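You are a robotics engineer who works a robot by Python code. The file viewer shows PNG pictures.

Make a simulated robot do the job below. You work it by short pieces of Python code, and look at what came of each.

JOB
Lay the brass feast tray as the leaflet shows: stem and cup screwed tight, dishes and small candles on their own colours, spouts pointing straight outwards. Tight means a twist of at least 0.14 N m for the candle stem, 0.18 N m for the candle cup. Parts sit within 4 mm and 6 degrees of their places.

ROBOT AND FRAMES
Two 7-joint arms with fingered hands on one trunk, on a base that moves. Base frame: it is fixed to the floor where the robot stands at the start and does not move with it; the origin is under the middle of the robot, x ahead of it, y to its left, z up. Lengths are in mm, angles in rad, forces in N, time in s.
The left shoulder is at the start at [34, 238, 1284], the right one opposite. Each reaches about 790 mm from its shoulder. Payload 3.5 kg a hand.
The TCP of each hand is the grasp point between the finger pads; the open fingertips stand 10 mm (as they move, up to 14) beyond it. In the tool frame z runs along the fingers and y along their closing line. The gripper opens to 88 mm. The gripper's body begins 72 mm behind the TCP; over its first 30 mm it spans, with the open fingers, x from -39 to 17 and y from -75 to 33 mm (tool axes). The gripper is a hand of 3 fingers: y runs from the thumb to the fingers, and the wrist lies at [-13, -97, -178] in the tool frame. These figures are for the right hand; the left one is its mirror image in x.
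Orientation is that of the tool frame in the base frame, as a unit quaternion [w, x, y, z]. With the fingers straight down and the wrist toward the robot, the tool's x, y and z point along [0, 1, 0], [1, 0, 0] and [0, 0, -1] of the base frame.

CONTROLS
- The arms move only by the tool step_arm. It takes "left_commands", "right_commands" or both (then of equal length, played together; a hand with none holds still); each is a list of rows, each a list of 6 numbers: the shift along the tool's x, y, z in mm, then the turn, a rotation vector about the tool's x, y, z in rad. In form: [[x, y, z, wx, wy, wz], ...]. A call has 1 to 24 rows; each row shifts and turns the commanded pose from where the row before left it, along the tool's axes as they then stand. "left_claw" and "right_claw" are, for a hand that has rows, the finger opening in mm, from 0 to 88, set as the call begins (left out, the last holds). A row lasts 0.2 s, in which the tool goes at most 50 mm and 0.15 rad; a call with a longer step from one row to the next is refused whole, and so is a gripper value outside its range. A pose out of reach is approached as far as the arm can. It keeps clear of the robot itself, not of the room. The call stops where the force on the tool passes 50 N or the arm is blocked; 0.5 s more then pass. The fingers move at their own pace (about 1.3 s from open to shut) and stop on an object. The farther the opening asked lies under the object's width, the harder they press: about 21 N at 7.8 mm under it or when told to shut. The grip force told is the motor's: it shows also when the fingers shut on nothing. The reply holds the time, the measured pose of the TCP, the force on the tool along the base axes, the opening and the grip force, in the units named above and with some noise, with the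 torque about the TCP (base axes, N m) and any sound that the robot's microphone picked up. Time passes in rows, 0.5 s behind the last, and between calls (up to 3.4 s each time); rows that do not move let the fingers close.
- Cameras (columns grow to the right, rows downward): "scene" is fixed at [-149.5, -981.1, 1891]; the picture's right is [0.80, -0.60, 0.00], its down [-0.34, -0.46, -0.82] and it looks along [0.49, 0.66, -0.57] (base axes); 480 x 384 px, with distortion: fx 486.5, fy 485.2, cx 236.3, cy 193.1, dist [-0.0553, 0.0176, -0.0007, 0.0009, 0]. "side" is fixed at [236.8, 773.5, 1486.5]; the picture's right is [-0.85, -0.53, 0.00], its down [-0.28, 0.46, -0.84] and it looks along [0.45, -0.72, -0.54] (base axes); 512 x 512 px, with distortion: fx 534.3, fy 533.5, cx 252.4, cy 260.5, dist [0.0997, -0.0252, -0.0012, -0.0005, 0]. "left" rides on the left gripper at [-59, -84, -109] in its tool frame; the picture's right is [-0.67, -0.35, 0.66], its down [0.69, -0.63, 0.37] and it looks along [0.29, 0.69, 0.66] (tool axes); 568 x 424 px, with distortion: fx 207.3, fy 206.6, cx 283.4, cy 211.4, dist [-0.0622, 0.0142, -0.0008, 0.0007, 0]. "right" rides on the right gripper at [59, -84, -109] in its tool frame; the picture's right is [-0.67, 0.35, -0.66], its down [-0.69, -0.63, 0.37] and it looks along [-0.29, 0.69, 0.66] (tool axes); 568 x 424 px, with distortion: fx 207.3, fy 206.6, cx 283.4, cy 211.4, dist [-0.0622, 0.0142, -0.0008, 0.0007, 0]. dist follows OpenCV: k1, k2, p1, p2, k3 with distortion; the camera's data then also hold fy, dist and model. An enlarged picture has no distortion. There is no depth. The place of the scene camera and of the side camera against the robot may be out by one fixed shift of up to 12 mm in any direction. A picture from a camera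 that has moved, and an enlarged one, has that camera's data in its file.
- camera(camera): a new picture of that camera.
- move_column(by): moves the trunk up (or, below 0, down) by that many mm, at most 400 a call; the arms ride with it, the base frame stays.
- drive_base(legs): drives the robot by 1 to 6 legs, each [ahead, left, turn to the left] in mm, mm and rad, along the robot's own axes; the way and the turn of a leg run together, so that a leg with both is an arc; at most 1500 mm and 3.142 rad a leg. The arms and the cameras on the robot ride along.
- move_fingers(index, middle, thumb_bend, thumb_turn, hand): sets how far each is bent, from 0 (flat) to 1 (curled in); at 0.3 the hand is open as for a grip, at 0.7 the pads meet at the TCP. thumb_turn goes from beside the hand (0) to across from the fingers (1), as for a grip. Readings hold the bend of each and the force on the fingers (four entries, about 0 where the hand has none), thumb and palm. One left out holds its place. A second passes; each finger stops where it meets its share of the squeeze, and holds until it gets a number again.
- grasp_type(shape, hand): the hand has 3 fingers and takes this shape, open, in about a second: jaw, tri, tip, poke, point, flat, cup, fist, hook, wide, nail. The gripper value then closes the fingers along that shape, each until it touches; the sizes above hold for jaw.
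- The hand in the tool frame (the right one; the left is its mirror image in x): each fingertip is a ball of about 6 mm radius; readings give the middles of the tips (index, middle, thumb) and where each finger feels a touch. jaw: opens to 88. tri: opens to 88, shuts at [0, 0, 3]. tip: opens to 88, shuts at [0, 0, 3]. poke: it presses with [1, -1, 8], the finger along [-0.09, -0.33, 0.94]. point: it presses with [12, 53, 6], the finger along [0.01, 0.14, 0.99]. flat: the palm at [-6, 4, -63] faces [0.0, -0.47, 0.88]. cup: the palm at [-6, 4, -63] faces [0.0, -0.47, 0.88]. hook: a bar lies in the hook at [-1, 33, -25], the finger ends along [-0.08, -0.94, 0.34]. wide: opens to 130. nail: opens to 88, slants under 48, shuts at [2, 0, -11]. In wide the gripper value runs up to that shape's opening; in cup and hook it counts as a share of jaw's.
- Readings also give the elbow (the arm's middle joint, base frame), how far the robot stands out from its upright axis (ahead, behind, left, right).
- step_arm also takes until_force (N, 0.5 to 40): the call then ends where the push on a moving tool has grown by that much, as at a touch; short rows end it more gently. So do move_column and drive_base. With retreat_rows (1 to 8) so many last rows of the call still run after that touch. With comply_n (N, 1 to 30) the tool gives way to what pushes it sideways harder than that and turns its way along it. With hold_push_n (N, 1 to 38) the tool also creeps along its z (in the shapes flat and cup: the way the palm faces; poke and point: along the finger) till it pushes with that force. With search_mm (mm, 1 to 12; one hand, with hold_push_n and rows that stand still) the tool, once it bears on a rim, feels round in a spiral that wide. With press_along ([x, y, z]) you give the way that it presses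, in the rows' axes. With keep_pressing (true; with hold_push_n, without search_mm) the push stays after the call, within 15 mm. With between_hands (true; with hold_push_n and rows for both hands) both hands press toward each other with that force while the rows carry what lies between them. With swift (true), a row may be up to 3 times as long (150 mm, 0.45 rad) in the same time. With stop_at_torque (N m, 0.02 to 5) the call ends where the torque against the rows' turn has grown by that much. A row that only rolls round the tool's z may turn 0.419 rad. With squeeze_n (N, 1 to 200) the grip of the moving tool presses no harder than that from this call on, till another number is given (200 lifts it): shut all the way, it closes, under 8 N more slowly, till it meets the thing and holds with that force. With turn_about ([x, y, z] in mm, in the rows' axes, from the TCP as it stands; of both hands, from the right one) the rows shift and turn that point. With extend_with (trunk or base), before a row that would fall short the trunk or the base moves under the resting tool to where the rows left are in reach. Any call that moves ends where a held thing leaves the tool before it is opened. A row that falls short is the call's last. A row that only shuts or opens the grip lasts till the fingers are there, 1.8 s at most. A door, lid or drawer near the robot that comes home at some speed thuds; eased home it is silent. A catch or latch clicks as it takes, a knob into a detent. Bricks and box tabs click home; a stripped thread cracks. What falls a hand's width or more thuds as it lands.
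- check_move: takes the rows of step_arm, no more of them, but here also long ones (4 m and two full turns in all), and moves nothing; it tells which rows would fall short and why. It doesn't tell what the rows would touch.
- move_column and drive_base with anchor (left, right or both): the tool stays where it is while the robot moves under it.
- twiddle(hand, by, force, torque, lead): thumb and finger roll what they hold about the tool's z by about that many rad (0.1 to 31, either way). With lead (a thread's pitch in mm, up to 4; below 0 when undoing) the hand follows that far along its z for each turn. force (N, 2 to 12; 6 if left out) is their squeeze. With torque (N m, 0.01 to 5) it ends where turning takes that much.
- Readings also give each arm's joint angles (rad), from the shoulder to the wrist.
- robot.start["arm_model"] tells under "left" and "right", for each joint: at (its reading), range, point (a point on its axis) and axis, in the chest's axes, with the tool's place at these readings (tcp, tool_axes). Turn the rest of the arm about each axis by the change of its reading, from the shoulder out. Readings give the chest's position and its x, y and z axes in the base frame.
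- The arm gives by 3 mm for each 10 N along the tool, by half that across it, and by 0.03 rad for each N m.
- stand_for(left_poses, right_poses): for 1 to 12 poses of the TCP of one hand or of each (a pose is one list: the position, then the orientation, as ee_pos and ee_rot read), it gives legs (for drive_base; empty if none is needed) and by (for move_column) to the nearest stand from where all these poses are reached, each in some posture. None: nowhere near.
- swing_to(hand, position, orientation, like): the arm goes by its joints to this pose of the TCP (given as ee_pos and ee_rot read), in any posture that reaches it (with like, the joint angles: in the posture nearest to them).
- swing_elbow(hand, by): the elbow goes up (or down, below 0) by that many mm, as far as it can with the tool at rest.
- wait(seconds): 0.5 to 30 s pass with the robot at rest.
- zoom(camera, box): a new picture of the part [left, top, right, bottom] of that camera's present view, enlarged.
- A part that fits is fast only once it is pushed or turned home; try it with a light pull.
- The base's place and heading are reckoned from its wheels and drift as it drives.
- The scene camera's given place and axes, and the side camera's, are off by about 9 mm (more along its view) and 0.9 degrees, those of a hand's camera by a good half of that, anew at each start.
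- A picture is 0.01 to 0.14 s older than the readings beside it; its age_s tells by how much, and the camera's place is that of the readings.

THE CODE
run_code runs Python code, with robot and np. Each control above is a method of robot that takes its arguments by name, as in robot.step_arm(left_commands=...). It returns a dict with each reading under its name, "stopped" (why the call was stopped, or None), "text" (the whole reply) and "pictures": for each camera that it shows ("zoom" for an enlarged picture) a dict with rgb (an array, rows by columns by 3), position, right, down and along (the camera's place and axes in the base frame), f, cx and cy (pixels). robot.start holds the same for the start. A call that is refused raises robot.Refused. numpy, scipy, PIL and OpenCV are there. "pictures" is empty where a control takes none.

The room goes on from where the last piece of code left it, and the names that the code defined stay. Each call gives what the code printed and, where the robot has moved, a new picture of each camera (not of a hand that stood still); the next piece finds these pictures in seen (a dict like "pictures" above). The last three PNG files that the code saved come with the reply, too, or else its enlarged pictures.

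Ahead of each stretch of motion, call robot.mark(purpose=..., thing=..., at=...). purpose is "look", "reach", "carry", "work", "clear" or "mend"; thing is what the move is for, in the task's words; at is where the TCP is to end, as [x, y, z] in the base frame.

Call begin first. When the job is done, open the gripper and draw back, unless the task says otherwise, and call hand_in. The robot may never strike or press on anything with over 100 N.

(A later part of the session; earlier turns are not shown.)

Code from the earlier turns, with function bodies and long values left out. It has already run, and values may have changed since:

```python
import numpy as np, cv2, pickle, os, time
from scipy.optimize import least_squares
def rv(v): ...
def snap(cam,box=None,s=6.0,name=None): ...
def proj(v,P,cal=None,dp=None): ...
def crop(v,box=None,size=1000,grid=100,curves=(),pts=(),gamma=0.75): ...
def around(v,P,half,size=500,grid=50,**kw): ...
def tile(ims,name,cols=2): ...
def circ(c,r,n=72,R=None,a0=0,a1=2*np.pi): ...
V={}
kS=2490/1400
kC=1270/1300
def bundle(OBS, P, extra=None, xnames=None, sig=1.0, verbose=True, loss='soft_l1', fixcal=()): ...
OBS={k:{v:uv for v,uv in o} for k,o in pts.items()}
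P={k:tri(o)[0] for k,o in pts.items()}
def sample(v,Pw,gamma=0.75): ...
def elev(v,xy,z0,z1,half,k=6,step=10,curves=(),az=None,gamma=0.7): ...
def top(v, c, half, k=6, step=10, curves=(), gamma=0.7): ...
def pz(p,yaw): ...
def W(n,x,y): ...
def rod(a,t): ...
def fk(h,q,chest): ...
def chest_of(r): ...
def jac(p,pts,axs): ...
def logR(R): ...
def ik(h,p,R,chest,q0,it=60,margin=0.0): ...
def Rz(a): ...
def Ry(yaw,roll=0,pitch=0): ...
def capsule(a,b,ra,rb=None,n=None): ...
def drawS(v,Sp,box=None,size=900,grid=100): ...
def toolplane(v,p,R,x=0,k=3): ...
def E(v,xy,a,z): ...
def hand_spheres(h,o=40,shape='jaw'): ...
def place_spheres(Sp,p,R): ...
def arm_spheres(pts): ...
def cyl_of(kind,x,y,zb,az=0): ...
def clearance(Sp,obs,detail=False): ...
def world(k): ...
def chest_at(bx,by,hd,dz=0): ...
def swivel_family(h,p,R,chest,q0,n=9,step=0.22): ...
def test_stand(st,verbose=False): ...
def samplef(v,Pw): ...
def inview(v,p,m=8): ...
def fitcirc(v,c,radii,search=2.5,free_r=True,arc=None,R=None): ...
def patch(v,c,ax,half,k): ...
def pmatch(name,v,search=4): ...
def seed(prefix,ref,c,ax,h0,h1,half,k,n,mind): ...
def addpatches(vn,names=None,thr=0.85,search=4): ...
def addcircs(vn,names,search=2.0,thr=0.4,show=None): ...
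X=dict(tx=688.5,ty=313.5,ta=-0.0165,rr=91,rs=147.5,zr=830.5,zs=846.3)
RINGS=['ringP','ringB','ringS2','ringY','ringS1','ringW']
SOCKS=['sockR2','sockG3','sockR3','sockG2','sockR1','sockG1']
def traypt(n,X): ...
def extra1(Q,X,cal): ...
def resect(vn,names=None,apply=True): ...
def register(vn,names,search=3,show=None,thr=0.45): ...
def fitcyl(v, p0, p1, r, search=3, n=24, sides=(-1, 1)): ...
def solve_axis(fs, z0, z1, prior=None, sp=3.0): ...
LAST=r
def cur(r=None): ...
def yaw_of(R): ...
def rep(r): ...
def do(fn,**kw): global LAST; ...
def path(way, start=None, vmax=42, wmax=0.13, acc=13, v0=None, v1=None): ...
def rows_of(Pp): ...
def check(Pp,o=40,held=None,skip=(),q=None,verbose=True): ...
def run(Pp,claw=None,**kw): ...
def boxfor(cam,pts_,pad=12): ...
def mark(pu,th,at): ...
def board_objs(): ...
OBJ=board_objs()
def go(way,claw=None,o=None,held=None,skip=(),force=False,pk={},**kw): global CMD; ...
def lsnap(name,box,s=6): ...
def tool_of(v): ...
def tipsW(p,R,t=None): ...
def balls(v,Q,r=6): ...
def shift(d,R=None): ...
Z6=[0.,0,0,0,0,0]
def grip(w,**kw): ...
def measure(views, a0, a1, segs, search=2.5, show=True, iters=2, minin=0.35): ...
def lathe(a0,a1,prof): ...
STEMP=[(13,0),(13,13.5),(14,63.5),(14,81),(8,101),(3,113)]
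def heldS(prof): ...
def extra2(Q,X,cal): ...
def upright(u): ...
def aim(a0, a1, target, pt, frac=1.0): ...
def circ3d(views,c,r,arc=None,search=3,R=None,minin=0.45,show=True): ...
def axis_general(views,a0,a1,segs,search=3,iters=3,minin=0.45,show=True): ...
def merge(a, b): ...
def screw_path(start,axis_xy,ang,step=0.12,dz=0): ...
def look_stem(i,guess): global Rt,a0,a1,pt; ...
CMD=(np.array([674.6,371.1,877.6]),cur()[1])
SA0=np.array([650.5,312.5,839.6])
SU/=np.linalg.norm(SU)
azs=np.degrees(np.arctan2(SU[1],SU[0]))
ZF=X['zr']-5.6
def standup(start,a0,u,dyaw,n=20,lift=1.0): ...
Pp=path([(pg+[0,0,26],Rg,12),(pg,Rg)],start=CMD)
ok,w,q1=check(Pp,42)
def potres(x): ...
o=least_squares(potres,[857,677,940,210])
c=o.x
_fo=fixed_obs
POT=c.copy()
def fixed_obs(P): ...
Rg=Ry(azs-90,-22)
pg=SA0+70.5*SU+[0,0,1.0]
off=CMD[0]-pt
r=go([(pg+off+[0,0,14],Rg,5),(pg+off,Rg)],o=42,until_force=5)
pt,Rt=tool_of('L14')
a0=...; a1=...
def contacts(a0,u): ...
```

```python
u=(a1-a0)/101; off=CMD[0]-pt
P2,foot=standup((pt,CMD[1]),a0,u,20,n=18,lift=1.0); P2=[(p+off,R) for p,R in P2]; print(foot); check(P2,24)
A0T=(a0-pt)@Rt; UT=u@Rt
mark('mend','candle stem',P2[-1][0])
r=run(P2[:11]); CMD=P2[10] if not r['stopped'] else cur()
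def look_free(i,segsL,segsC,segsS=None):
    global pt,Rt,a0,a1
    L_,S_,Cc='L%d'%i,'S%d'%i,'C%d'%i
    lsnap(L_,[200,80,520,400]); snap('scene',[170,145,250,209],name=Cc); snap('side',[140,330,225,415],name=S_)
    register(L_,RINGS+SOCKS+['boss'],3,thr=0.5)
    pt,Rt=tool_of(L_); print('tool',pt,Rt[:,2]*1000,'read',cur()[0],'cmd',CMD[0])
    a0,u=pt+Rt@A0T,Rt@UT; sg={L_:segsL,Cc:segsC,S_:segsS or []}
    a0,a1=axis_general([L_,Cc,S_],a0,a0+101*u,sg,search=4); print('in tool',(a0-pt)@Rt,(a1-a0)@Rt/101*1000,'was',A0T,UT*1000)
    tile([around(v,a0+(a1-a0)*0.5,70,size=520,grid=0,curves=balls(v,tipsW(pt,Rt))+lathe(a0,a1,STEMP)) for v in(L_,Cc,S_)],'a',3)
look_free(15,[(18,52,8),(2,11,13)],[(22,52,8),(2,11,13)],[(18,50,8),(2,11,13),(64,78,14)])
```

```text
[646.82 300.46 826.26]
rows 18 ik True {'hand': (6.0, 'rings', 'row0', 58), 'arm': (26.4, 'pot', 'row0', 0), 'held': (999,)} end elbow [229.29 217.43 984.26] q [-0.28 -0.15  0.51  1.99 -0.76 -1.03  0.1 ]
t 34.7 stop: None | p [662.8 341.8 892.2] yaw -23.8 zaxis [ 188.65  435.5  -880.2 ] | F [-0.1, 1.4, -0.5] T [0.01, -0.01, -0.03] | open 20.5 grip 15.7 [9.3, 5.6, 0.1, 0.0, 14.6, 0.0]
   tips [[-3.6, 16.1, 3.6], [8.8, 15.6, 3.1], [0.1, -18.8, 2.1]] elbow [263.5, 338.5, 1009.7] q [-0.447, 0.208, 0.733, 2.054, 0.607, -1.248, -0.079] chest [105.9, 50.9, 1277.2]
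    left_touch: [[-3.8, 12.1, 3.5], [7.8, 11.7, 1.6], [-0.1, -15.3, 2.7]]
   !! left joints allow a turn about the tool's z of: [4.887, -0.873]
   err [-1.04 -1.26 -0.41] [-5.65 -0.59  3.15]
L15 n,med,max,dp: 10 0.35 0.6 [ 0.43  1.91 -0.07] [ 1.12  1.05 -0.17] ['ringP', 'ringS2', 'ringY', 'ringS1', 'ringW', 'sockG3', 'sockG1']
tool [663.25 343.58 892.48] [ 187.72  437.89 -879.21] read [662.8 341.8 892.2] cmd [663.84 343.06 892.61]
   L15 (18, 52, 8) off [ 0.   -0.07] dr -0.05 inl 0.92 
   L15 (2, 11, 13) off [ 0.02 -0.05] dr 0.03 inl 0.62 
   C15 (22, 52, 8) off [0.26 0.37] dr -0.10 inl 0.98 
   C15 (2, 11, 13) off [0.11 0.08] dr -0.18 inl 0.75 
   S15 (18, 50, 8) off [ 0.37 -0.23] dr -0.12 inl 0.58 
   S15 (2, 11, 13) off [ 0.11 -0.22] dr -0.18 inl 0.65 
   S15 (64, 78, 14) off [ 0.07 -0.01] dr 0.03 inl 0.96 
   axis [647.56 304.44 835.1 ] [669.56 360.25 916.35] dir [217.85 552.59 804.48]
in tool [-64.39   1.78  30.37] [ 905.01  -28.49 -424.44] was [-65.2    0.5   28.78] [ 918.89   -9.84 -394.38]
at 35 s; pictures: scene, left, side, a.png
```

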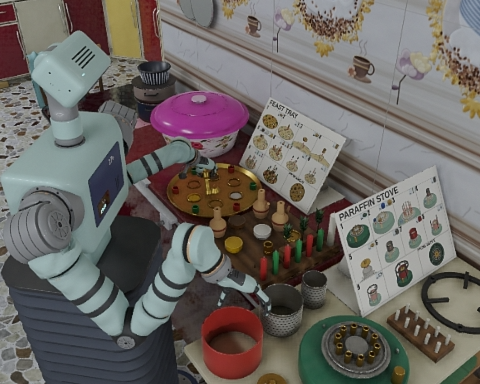

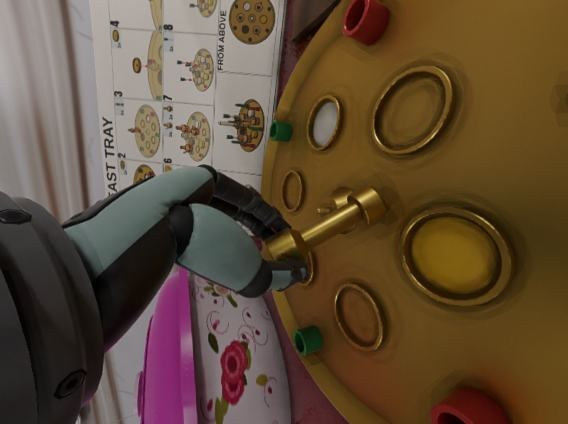

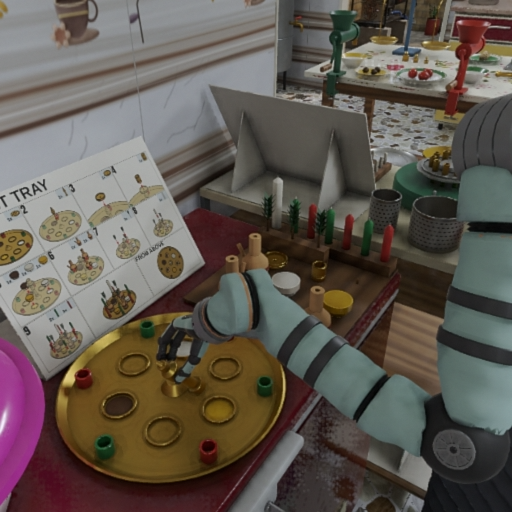

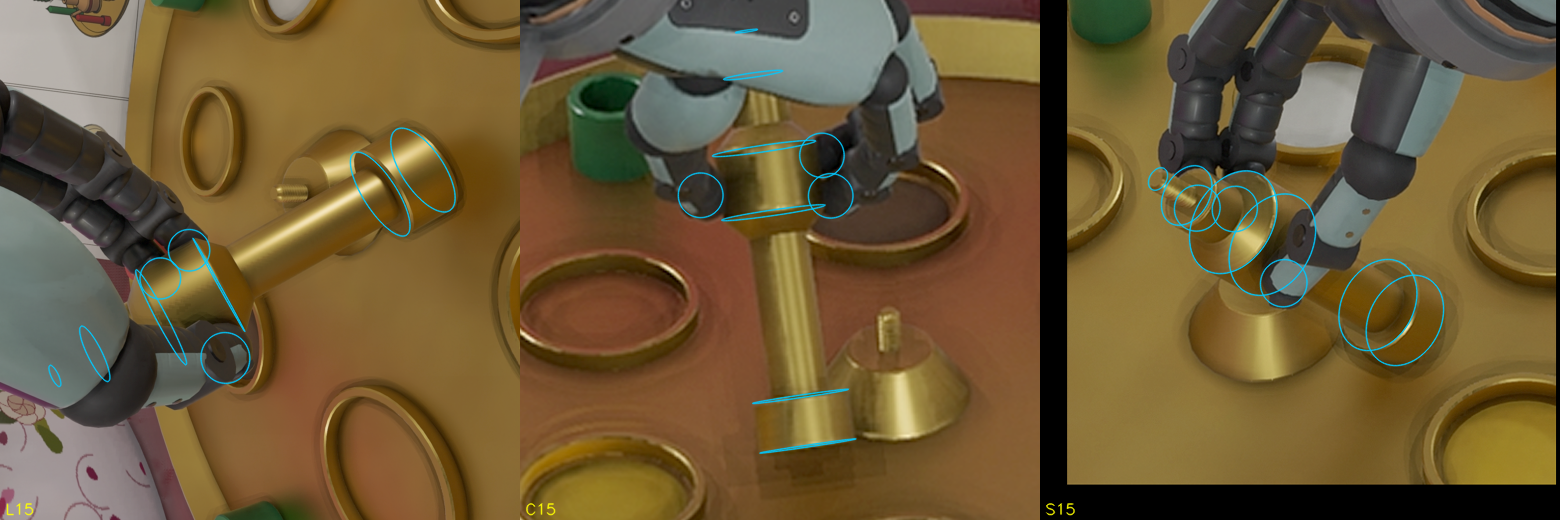

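```python
u=(a1-a0)/101; off=CMD[0]-pt
P2,foot=standup((pt,CMD[1]),a0,u,12,n=8,lift=0.0); P2=[(p+off,R) for p,R in P2]; print(foot); check(P2,24)
A0T=(a0-pt)@Rt; UT=u@Rt
print(robot.check_move(left_commands=rows_of(P2))['text'].split('\n')[0])
r=run(P2); CMD=P2[-1] if not r['stopped'] else cur()
look_free(16,[(18,52,8),(2,11,13)],[(22,52,8),(2,11,13)],[(18,50,8),(2,11,13),(64,78,14)])
```

```text
[649.24 301.34 827.38]
rows 8 ik True {'hand': (27.9, 'boss', 'row0', 38), 'arm': (40.0, 'jugP', 'row8', 0), 'held': (999,)} end elbow [246.39 226.09 980.42] q [-0.25 -0.1   0.48  1.97 -0.67 -1.19  0.17]
every row is in reach
t 36.8 stop: None | p [649.3 299.9 898.7] yaw -11.5 zaxis [ 167.79  891.75 -420.27] | F [0.1, 0.6, 1.8] T [0.0, -0.08, 0.01] | open 20.5 grip 16.4 [9.5, 5.9, 0.0, 0.0, 15.2, 0.0]
   tips [[-3.6, 16.1, 3.6], [8.8, 15.6, 3.1], [0.1, -18.8, 2.1]] elbow [276.7, 308.2, 998.5] q [-0.368, 0.211, 0.216, 1.979, -0.424, -1.536, 0.511] chest [105.7, 49.4, 1276.7]
    left_touch: [[-3.6, 13.3, 3.0], [8.0, 12.0, 2.7], [-0.2, -15.5, 2.0]]
   !! left joints allow a turn about the tool's z of: [4.363, -2.094]
   err [-0.75 -0.73 -0.02] [ 2.14  1.96 -4.45]
L16 n,med,max,dp: 11 0.33 0.9 [0.39 0.81 0.16] [-0.86 -0.37  0.72] ['ringP', 'ringS2', 'ringY', 'ringS1', 'ringW', 'sockG1']
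tool [649.2  299.91 899.19] [ 166.26  891.91 -420.55] read [649.3 299.9 898.7] cmd [650.05 300.63 898.72]
   L16 (18, 52, 8) off [0.01 0.01] dr -0.04 inl 0.83 
   L16 (2, 11, 13) off [ 0.03 -0.04] dr -0.03 inl 0.98 
   C16 (22, 52, 8) off [0.52 0.2 ] dr 0.18 inl 0.10 X
   C16 (2, 11, 13) off [-0.48 -0.65] dr 0.05 inl 0.40 X
   S16 (18, 50, 8) off [0.02 0.06] dr -0.15 inl 0.92 
   S16 (2, 11, 13) off [-0.87  0.21] dr -0.19 inl 0.58 
   S16 (64, 78, 14) off [-0.15 -0.01] dr -0.06 inl 0.73 
   axis [648.71 300.82 827.98] [649.95 300.54 928.98] dir [ 12.36  -2.72 999.92]
in tool [-64.25   1.63  30.67] [ 906.9   -19.54 -420.89] was [-64.39   1.78  30.37] [ 905.01  -28.49 -424.44]
at 37 s; pictures: scene, left, side, a.png
```

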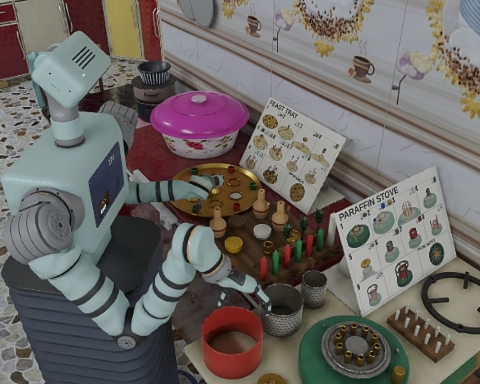

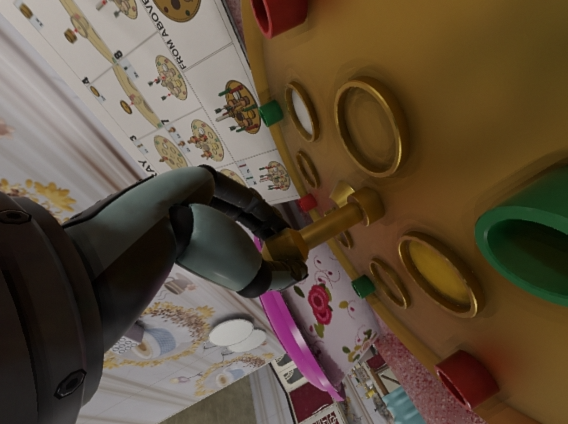

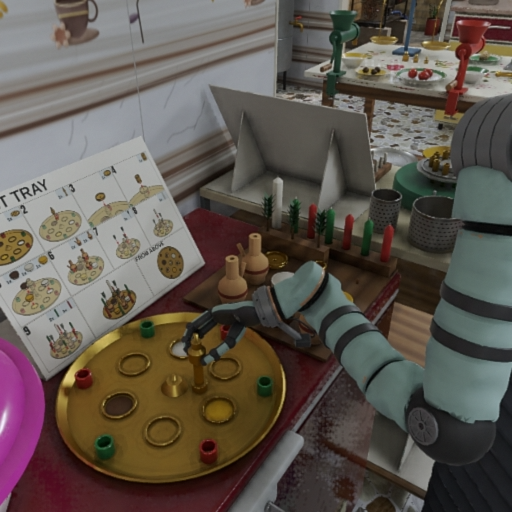

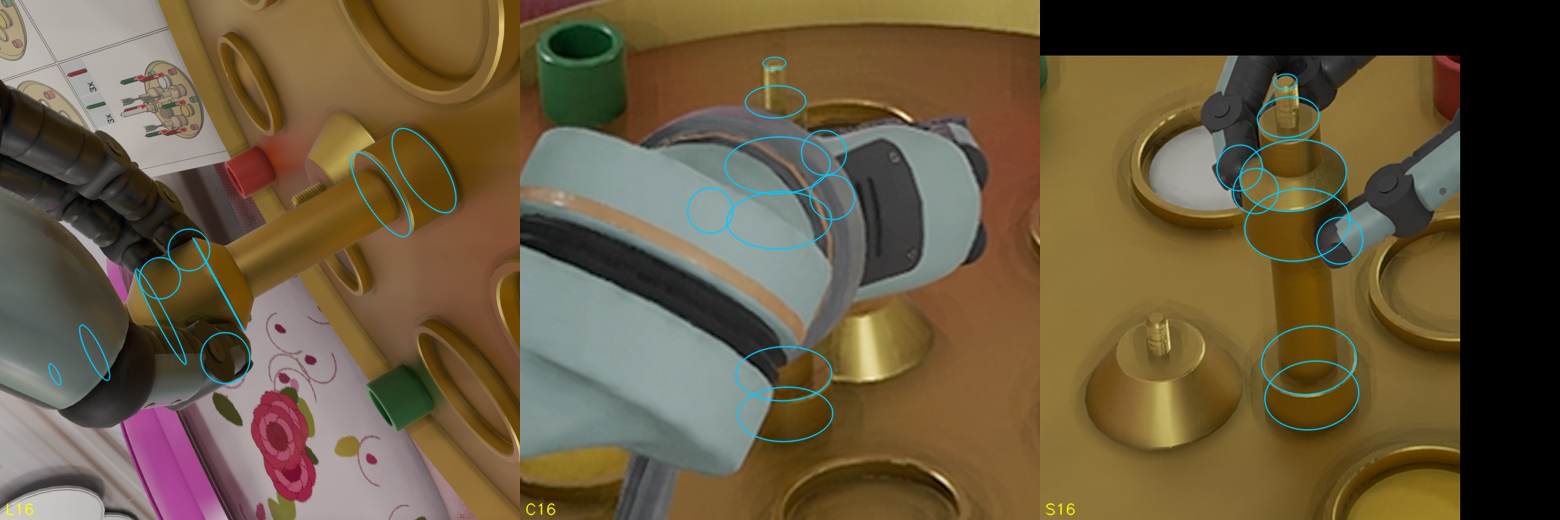

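```python
mark('mend','candle stem',[649,300.7,901])
grip(54)
snap('side',[150,320,235,405],name='S17'); lsnap('L17',[220,100,520,400]); register('L17',RINGS+SOCKS+['boss'],3,thr=0.5)
pt,Rt=tool_of('L17')
a0,a1=axis_general(['L17','S17'],[648.7,300.8,ZF+0.3],[648.7,300.8,ZF+101.3],{'L17':[(18,52,8),(2,11,13)],'S17':[(18,50,8),(2,11,13),(64,78,14),(86,98,8)]},search=2)
ST=(a0+a1)[:2]/2; OBJ['stem']=cyl_of('stem',ST[0],ST[1],ZF)
Rg=Ry(60); pg=np.r_[ST,ZF+74.5]-Rg@[1.5,-1,0]
Pp=path([(pg,Rg)],start=CMD,wmax=0.14); check(Pp,54)
print(robot.check_move(left_commands=rows_of(Pp))['text'].split('\n')[0])
```

```text
t 38.2 stop: None | p [648.3 298.9 898.2] yaw -11.5 zaxis [ 167.79  891.75 -420.27] | F [0.3, 1.0, 0.0] T [0.02, 0.03, 0.01] | open 54.2 grip 0.1 [0.0, 0.0, 0.1, 0.1, 0.1, 0.0]
   tips [[-5.0, 33.1, 3.8], [9.2, 32.6, 3.4], [-0.2, -34.2, 3.3]] elbow [275.3, 310.7, 996.0] q [-0.368, 0.211, 0.216, 1.979, -0.426, -1.534, 0.511] chest [106.0, 49.8, 1276.7]
    left_mean force: [-0.21, -0.18, 0.41]
   !! left joints allow a turn about the tool's z of: [4.363, -2.094]
L17 n,med,max,dp: 10 0.3 1.5 [0.65 1.42 0.47] [ 0.05 -1.68  0.71] ['ringP', 'ringS2', 'ringY', 'ringS1', 'sockG1', 'boss']
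   L17 (18, 52, 8) off [-0.03  0.02] dr -0.05 inl 0.85 
   L17 (2, 11, 13) off [ 0.03 -0.03] dr -0.07 inl 1.00 
   S17 (18, 50, 8) off [0.03 0.07] dr -0.13 inl 0.90 
   S17 (2, 11, 13) off [-0.12 -0.26] dr 0.06 inl 0.60 
   S17 (64, 78, 14) off [-0.05  0.03] dr -0.09 inl 0.83 
   S17 (86, 98, 8) off [ 0.02 -0.1 ] dr -0.05 inl 0.79 
   axis [648.74 300.95 827.05] [648.58 300.83 928.05] dir [  -1.64   -1.17 1000.  ]
rows 15 ik True {'hand': (6.5, 'stem', 'row15', 13), 'arm': (40.0, 'jugP', 'row0', 0), 'held': (999,)} end elbow [334.87 137.76 981.2 ] q [ 0.2  -0.13  1.08  2.07 -0.06 -1.81  1.19]
every row is in reach
at 38 s; pictures: scene, left, side, 681_zoom.png, 682_zoom.png, 683_zoom.png
```

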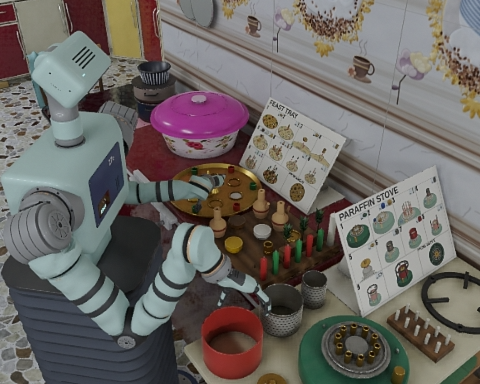

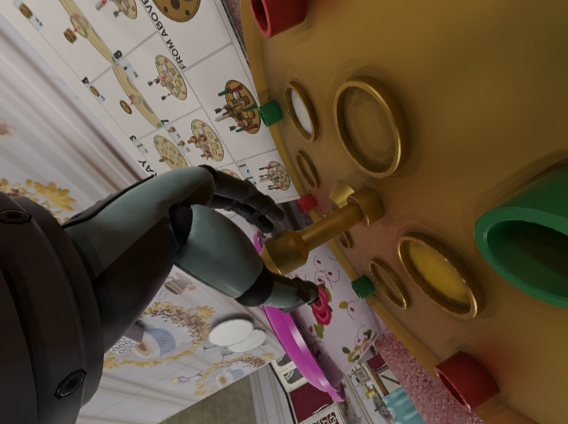

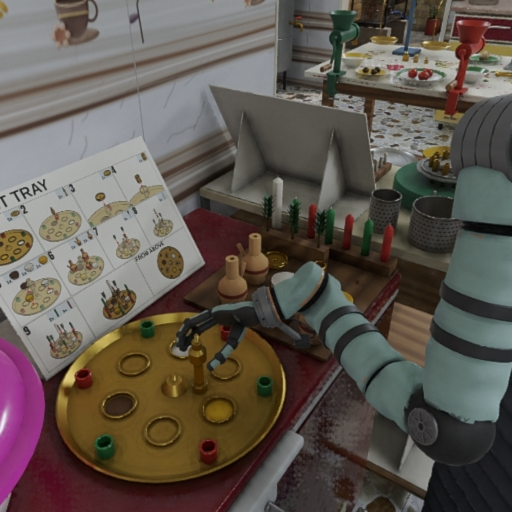

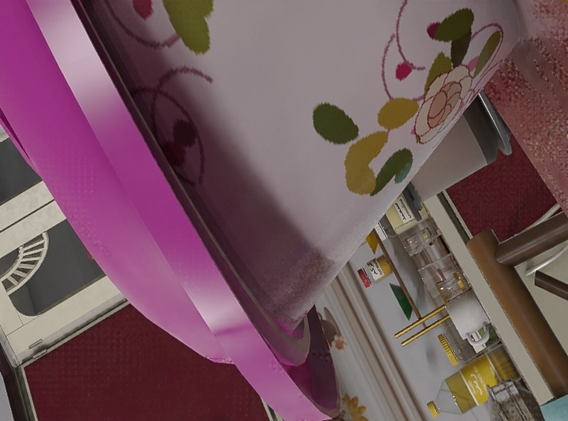

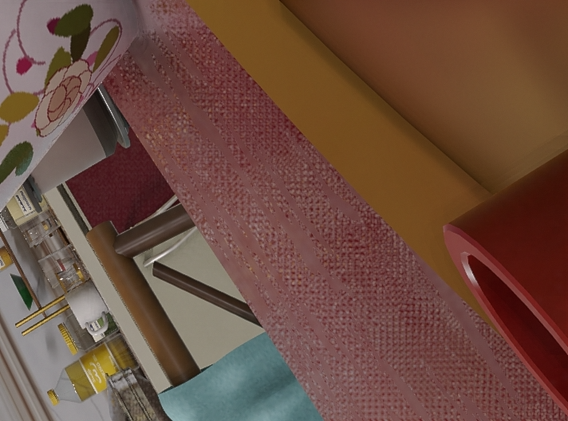

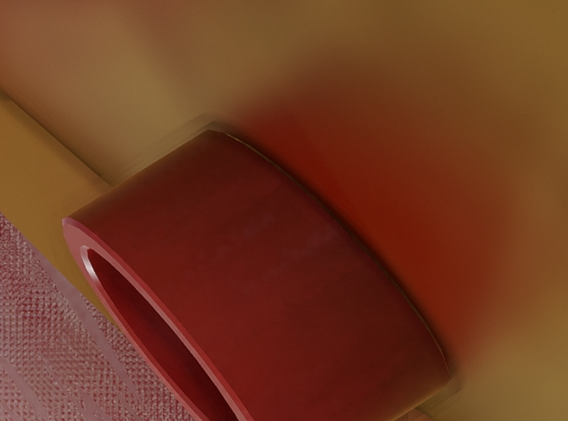

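```python
Rg=Ry(45); pg=np.r_[ST,ZF+74.5]-Rg@[1.5,-1,0]
go([((CMD[0]+pg)/2+[0,0,12],None,10),(pg,Rg)],claw=62,pk=dict(wmax=0.11))
lsnap('L18',[250,110,568,424]); snap('side',[150,320,235,405],name='S18'); snap('scene',[175,145,255,209],name='C18')
register('L18',RINGS+SOCKS+['boss'],3,thr=0.5)
for n in OBS: OBS[n].pop('L11',None); OBS[n].pop('L17',None)
sd=bundle(OBS,P,extra2,X); print(X,P['boss'])
pt,Rt=tool_of('L18'); print('tool',pt,Rt[:,2]*1000,'read',cur()[0],'cmd',CMD[0],'goal',pg)
a0,a1=axis_general(['L18','S18','C18'],np.r_[ST,ZF+0.3],np.r_[ST,ZF+101.3],{'L18':[(25,45,8),(2,11,13),(64,78,14)],'C18':[(18,50,8)],'S18':[(18,50,8),(2,11,13),(64,78,14),(86,98,8)]},search=2)
print('in tool',(a0-pt)@Rt,(a1-pt)@Rt)
tile([around(v,a0+(a1-a0)*0.6,70,size=520,grid=0,curves=balls(v,tipsW(pt,Rt))+lathe(a0,a1,STEMP)) for v in('L18','C18','S18')],'a',3)
```

```text
rows 17 ik True {'hand': (9.5, 'stem', 'row17', 13), 'arm': (40.0, 'jugP', 'row0', 0), 'held': (999,)} end elbow [314.76 169.36 975.46] q [ 0.07 -0.11  1.03  2.11  0.14 -1.76  0.99]
t 42.0 stop: None | p [649.6 299.2 900.6] yaw 45.0 zaxis [  -3.69    1.53 -999.99] | F [-0.3, 0.0, 0.3] T [0.03, 0.01, -0.03] | open 63.2 grip 0.1 [0.1, 0.0, 0.0, 0.1, 0.0, 0.1]
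   tips [[-4.7, 37.2, 4.3], [9.1, 37.8, 3.7], [-0.3, -38.2, 3.5]] elbow [304.1, 298.5, 989.8] q [-0.262, 0.202, 0.639, 2.107, 0.459, -1.958, 1.552] chest [106.2, 49.9, 1277.1]
   !! left joints allow a turn about the tool's z of: [5.585, -2.443]
   err [-0.83 -1.34 -0.65] [ 1.53  3.69 -0.49]
L18 n,med,max,dp: 7 0.26 0.5 [-0.06  0.15  0.11] [-0.88 -0.84  0.08] ['ringP', 'ringB', 'ringS1', 'ringW', 'sockR2', 'sockR1', 'boss']
cost 48.1 n 1272
scene [14.42 -0.31 20.89] [ -6.44 -20.44  -7.51] sd [1.3  1.24 1.66] [0.67 0.72 0.62]
side [-2.    8.73  4.42] [ -6.54 -15.71 -11.13] sd [0.7  0.65 0.8 ] [0.52 0.68 0.45]
left [0.57 0.49 1.51] [-5.97  5.3  -0.32] sd [0.33 0.37 0.35] [0.48 0.48 0.49]
right [-0.49  0.18  0.5 ] [-0.46  0.66 -1.01] sd [2.66 3.25 2.64] [4.06 2.59 4.1 ]
C0 58 rms 0.53 dp [-0. -0. -0.] [-0.  0. -0.] []
C2 1 rms 0.4 dp [0. 0. 0.] [ 0. -0.  0.] []
L0 60 rms 1.09 dp [-2.98  4.28  0.22] [ 1.62 -0.18 11.14] []
L1 25 rms 1.07 dp [-0.07  0.67 -0.23] [-0.5  -0.24 -0.09] []
L10 7 rms 0.31 dp [-0.44 -0.54  0.06] [-0.02  0.36  0.02] []
L12 8 rms 0.28 dp [ 0.19 -0.39 -0.75] [0.3  0.23 0.02] []
L13 6 rms 0.46 dp [-0.66  0.77 -0.14] [0.16 0.16 0.74] []
L14 7 rms 0.47 dp [ 0.29 -0.22 -0.58] [ 0.33  0.18 -0.29] []
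L15 10 rms 0.44 dp [-0.16  0.73 -0.06] [ 0.85  0.84 -0.35] []
L16 11 rms 0.37 dp [ 0.01 -0.26 -0.33] [-0.65 -0.02  0.3 ] []
L18 7 rms 0.29 dp [-0.    0.11  0.4 ] [ 0.11 -0.24  0.17] []
L1b 12 rms 0.16 dp [-1.47  0.36 -0.79] [-0.69  1.82  1.09] []
L2 17 rms 0.24 dp [ 0.19 -0.04  0.11] [-0.3  -0.28 -0.63] []
L3 9 rms 0.25 dp [ 0.14 -0.62  0.32] [ 0.22 -0.66 -0.32] []
L4 17 rms 0.23 dp [0.11 0.36 0.06] [ 0.58  0.77 -0.65] []
L5 8 rms 0.28 dp [-0.54 -0.16  0.38] [-0.18  0.64 -0.34] []
L7 8 rms 0.25 dp [0.08 0.01 0.48] [-0.14 -0.24  0.72] []
L8 36 rms 0.28 dp [ 0.2  -0.72 -0.08] [-0.94 -0.03  1.2 ] []
L9 6 rms 0.51 dp [1.43 0.37 0.26] [ 0.23 -0.6  -0.34] []
R0 39 rms 1.05 dp [ 4.46  4.83 -0.01] [-0.08  0.01  5.83] []
S0 70 rms 0.91 dp [-0. -0.  0.] [-0. -0. -0.] []
S2 1 rms 0.29 dp [ 0.  0. -0.] [0. 0. 0.] []
{'tx': np.float64(683.8368102810022), 'ty': np.float64(320.79224509029973), 'ta': np.float64(-0.011099943607225705), 'rr': np.float64(90.00782097819298), 'rs': np.float64(146.99712006292472), 'zr': np.float64(832.0949013395542), 'zs': np.float64(848.192053616016)} [683.8  320.78 842.54]
tool [649.77 299.17 900.86] [  -2.71    3.02 -999.99] read [649.6 299.2 900.6] cmd [650.43 300.54 901.25] goal [650.43 300.54 901.25]
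   L18 (25, 45, 8) off [0.12 0.17] dr -0.11 inl 0.83 
   L18 (2, 11, 13) off [-0.08 -0.02] dr -0.05 inl 0.94 
   L18 (64, 78, 14) off [-0.05 -0.09] dr -0.10 inl 0.85 
   S18 (18, 50, 8) off [0.04 0.04] dr -0.14 inl 0.94 
   S18 (2, 11, 13) off [-0.15 -0.23] dr 0.07 inl 0.60 
   S18 (64, 78, 14) off [-0.05  0.06] dr -0.12 inl 0.79 
   S18 (86, 98, 8) off [-0.01 -0.02] dr -0.13 inl 0.96 
   C18 (18, 50, 8) off [0.39 0.06] dr -0.53 inl 0.73 X
   axis [647.67 300.84 827.05] [647.7  300.64 928.05] dir [   0.3    -2.05 1000.  ]
in tool [ 2.37 -0.32 73.82] [  2.61  -0.42 -27.18]
at 42 s; pictures: scene, left, side, a.png
```

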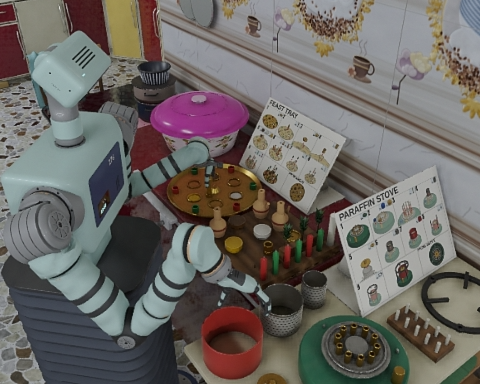

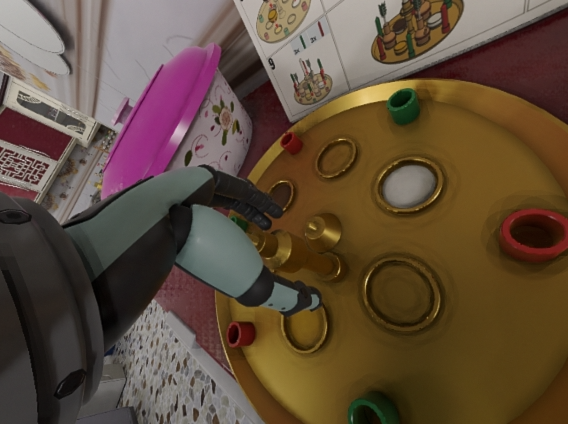

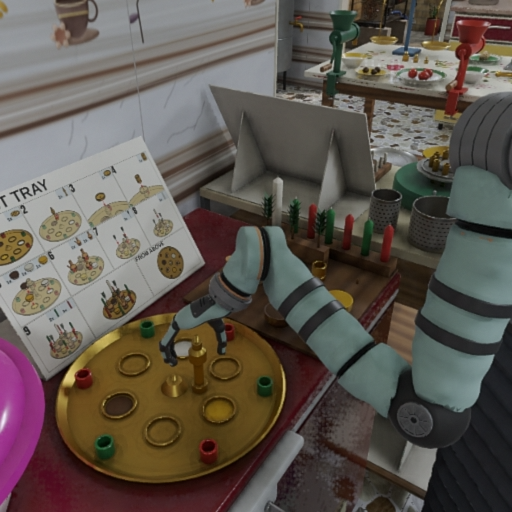

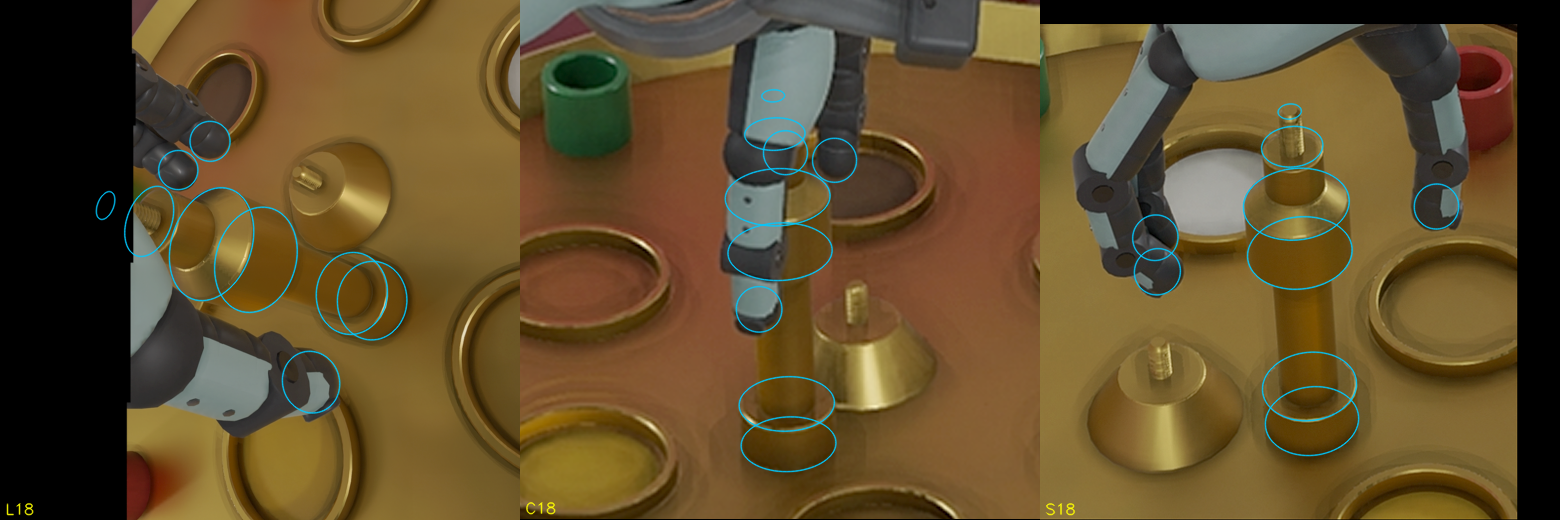

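```python
STUD=np.array([X['tx'],X['ty'],P['boss'][2]+12]); ZF=X['zr']-5.5; print(STUD,ZF)
OBJ.pop('stem'); OBJ['boss']=[(X['tx'],X['ty'],r_,ZF,ZF+z_) for r_,z_ in((22,3),(19,8),(15.5,13),(12,16),(3,28))]
OBJ['rings']=[(P[n][0]+25*np.cos(a),P[n][1]+25*np.sin(a),1.7,827,X['zr']) for n in RINGS for a in np.linspace(0,6.28,40)]
mark('reach','candle stem',pt)
tgt=CMD[0]+Rt@[0.6,0,0]
do('step_arm',left_commands=[[0.6,0,0,0,0,0]]+[Z6]*6,left_claw=0,squeeze_n=17); CMD=(tgt,CMD[1])
mark('carry','candle stem',STUD+[0,0,66])
d=STUD+[0,0,5]-np.array([647.7,300.75,ZF])
if LAST['left_opening']>18:
    go([(CMD[0]+[0,0,d[2]+4],None,(12,12)),(CMD[0]+d,CMD[1])],o=24,pk=dict(vmax=16,acc=6))
A0T=np.array([1.8,-0.3,74.2]); UT=np.array([0,0,-1.])
def look_stud(i):
    global pt,Rt,a0,a1,A0T,UT
    L_,S_,Cc='L%d'%i,'S%d'%i,'C%d'%i
    lsnap(L_,boxfor('left',[STUD+[0,0,80],STUD+[0,0,-30]]+[P[n] for n in RINGS],pad=30)); snap('side',[130,320,215,405],name=S_); snap('scene',[175,140,255,204],name=Cc)
    register(L_,RINGS+SOCKS,3,thr=0.5)
    pt,Rt=tool_of(L_); print('tool',pt,Rt[:,2]*1000,'read',cur()[0],'cmd',CMD[0])
    a0,u=pt+Rt@A0T,Rt@UT
    a0,a1=axis_general([L_,S_],a0,a0+101*u,{L_:[(28,45,7.9),(0,11,12.9),(64,78,13.9)],S_:[(20,50,7.9),(1,11,12.9),(86,98,7.9)]},search=3); u=(a1-a0)/101
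    f0=circ3d([S_,Cc,L_],a0+12.7*u,12.9,(110,250),search=2); a0=a0+u*((f0-a0)@u-12.7); a1=a0+101*u
    A0T=(a0-pt)@Rt; UT=u@Rt; print('foot-stud',a0-STUD,'by circle',f0-12.7*u-STUD,'tilt',u[:2]*1000,'in tool',A0T,UT*1000)
    tile([elev(v,STUD,820,980,36,k=5.5,curves=lathe(a0,a1,STEMP)+[circ(P['boss'],12)]) for v in(S_,Cc,L_)],'a',3)
STEMP=[(12.9,0),(12.9,12.7),(13.9,63),(13.9,80.5),(7.9,100.5),(3,112.5)]
look_stud(19)
```

```text
[683.84 320.79 854.54] 826.5949013395542
t 45.3 stop: None | p [649.5 299.3 900.3] yaw 45.0 zaxis [  -2.93    3.38 -999.99] | F [0.1, 0.4, -0.2] T [0.02, -0.04, -0.01] | open 18.6 grip 14.5 [8.0, 6.3, 0.1, 0.1, 13.4, 0.0]
   tips [[-5.2, 12.4, 2.8], [10.5, 13.4, 3.1], [0.2, -19.3, 2.5]] elbow [304.8, 296.9, 991.3] q [-0.262, 0.201, 0.637, 2.108, 0.456, -1.958, 1.552] chest [107.0, 50.6, 1276.4]
    left_mean force: [0.34, 0.51, -0.02]
    left_touch: [[-2.8, 10.0, 2.7], [8.3, 11.3, 3.1], [-0.2, -16.3, 2.2]]
   !! left joints allow a turn about the tool's z of: [5.585, -2.443]
rows 7 ik True {'hand': (40.6, 'boss', 'row0', 38), 'arm': (151.7, 'rim', 'row7', 8), 'held': (999,)} end elbow [348.83 301.62 996.22] q [-0.16  0.3   0.75  2.04  0.56 -2.05  1.51]
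t 47.2 stop: None | p [685.7 319.5 933.1] yaw 45.0 zaxis [  -2.93    3.38 -999.99] | F [0.3, -0.1, -1.9] T [0.03, -0.01, 0.02] | open 17.4 grip 16.9 [8.6, 7.4, 0.1, 0.1, 15.3, 0.0]
   tips [[-5.0, 12.5, 3.0], [8.5, 13.7, 3.2], [-0.2, -19.7, 1.9]] elbow [346.9, 306.8, 997.8] q [-0.187, 0.325, 0.724, 2.047, 0.59, -2.058, 1.545] chest [107.5, 50.9, 1276.4]
    left_touch: [[-3.4, 9.9, 2.6], [8.2, 10.6, 2.8], [1.4, -16.3, 1.9]]
   !! left joints allow a turn about the tool's z of: [5.585, -2.269]
   err [-0.44 -1.5  -1.1 ] [ 3.38  2.93 -0.49]
L19 n,med,max,dp: 7 0.16 0.3 [-0.31  0.37  0.1 ] [-1.6  -0.76  0.22] ['ringP', 'ringB', 'ringY', 'ringS1', 'ringW', 'sockR2', 'sockR3']
tool [685.47 319.91 933.79] [   -1.56     2.06 -1000.  ] read [685.7 319.5 933.1] cmd [686.14 321.   934.2 ]
   L19 (28, 45, 7.9) off [-0.02 -0.09] dr 0.00 inl 0.92 
   L19 (0, 11, 12.9) off [-0.11  0.17] dr -0.27 inl 0.60 
   L19 (64, 78, 13.9) off [0.23 0.08] dr -0.30 inl 0.54 
   S19 (20, 50, 7.9) off [ 0.01 -0.  ] dr -0.01 inl 0.83 
   S19 (1, 11, 12.9) off [-0.02  0.05] dr -0.02 inl 0.77 
   S19 (86, 98, 7.9) off [-0.02  0.03] dr -0.02 inl 0.88 
   axis [684.01 320.05 859.6 ] [680.83 320.47 960.55] dir [-31.42   4.17 999.5 ]
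   circ [np.float64(12.9)] [683.4  320.16 872.85] [('S19', 0.1, 1.0), ('C19', 0.31, 1.0), ('L19', 0.08, 0.77)]
foot-stud [ 0.15 -0.74  5.63] by circle [-0.04 -0.68  5.62] tilt [-31.42   4.17] in tool [ 0.96 -0.98 73.63] [  27.7   -18.94 -999.44]
at 47 s; pictures: scene, left, side, a.png
```

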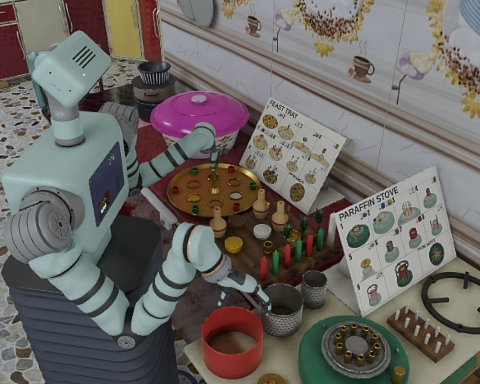

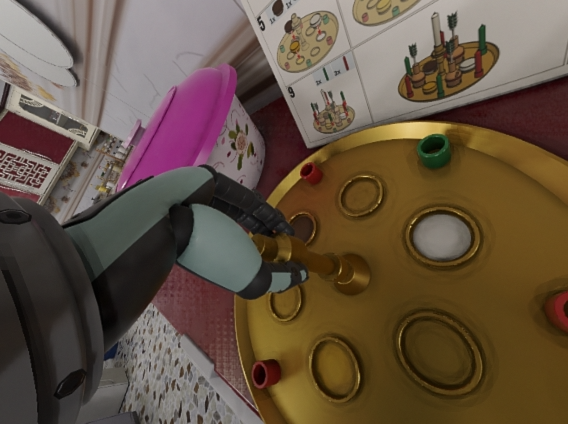

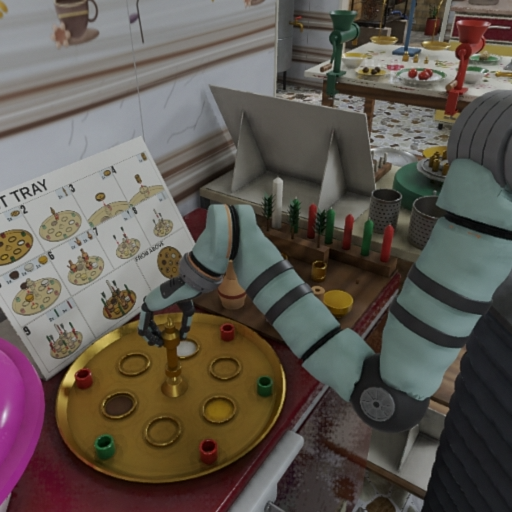

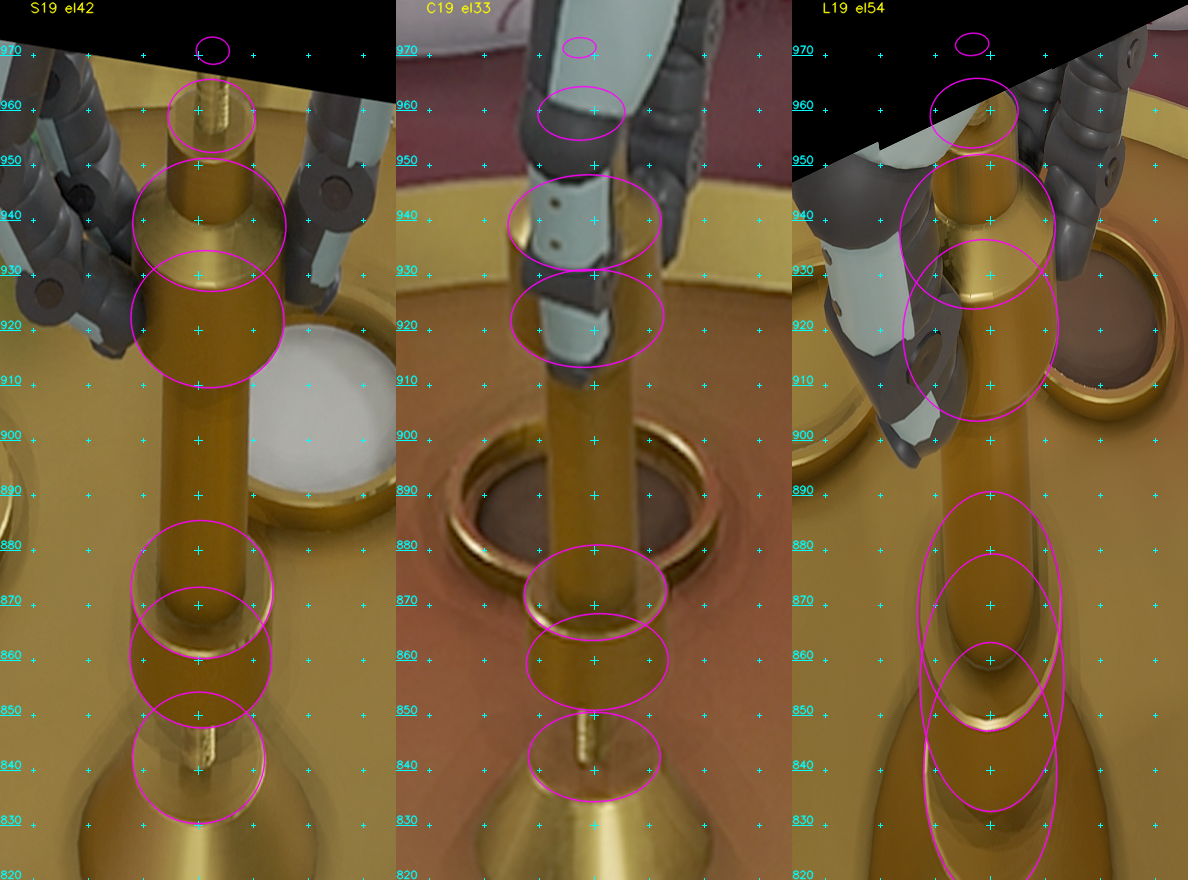

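```python
mark('carry','candle stem',CMD[0]+[0,0.7,-9])
def line(ds,R=None):
    Pp=[CMD]
    for d in ds: Pp.append((Pp[-1][0]+np.array(d,float),CMD[1] if R is None else R))
    return Pp
Pp=line([[0.0,0.7,-2.5],[0,0,-1.5]]+[[0,0,-1]]*14)
r=run(Pp,until_force=4.5); CMD=cur() if r['stopped'] else Pp[-1]
look_stud(20)
```

```text
t 50.1 stop: stopped in row 12 (left hand): the force on the tool changed by as much as was asked; the commanded pose now lies on the row's line, as far along as the tool got | p [687.  319.5 919.5] yaw 44.8 zaxis [  -2.93    3.38 -999.99] | F [2.3, -1.0, -2.8] T [0.0, 0.01, -0.05] | open 17.0 grip 17.1 [9.3, 7.2, 0.0, 0.1, 15.1, 0.0]
   tips [[-6.1, 12.6, 3.1], [9.6, 14.4, 3.3], [0.2, -19.4, 2.3]] elbow [343.8, 310.4, 1002.1] q [-0.204, 0.325, 0.702, 2.016, 0.559, -1.993, 1.539] chest [106.7, 50.5, 1276.7]
    left_touch: [[-4.0, 9.8, 2.9], [8.3, 11.2, 3.3], [0.0, -16.2, 1.8]]
   !! left joints allow a turn about the tool's z of: [5.411, -2.269]
   !! stopped in row 12 (left hand): the force on the tool changed by as much as was asked; the commanded pose now lies on the row's line, as far along as the tool got
   err [ 0.86 -2.2   3.3 ] [ 3.38  2.93 -3.11]
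L20 n,med,max,dp: 6 0.18 0.4 [-0.33  0.33  0.24] [-0.62 -0.89  0.84] ['ringP', 'ringY', 'ringS1', 'ringW', 'sockR2', 'sockR3']
tool [687.15 320.16 920.16] [   -1.79     2.41 -1000.  ] read [687.  319.5 919.5] cmd [687.  319.5 919.5]
   L20 (28, 45, 7.9) off [ 0.   -0.04] dr -0.03 inl 0.83 
   L20 (0, 11, 12.9) off [ 0.04 -0.05] dr 0.02 inl 0.75 
   L20 (64, 78, 13.9) off [0.17 0.04] dr -0.18 inl 0.58 
   S20 (20, 50, 7.9) off [0.   0.01] dr -0.01 inl 0.81 
   S20 (1, 11, 12.9) off [ 0.07 -0.1 ] dr -0.03 inl 0.73 
   S20 (86, 98, 7.9) off [ 0.02 -0.03] dr 0.01 inl 0.92 
   axis [683.76 320.6  846.54] [683.81 320.48 947.54] dir [   0.45   -1.17 1000.  ]
   circ [np.float64(12.9)] [683.7  320.84 859.12] [('S20', 0.18, 1.0), ('C20', 0.37, 0.94), ('L20', 0.13, 0.83)]
foot-stud [-0.07 -0.19 -8.12] by circle [-0.15  0.06 -8.11] tilt [ 0.45 -1.17] in tool [ 2.48 -2.12 73.75] [    1.82    -0.07 -1000.  ]
at 50 s; pictures: scene, left, side, a.png
```

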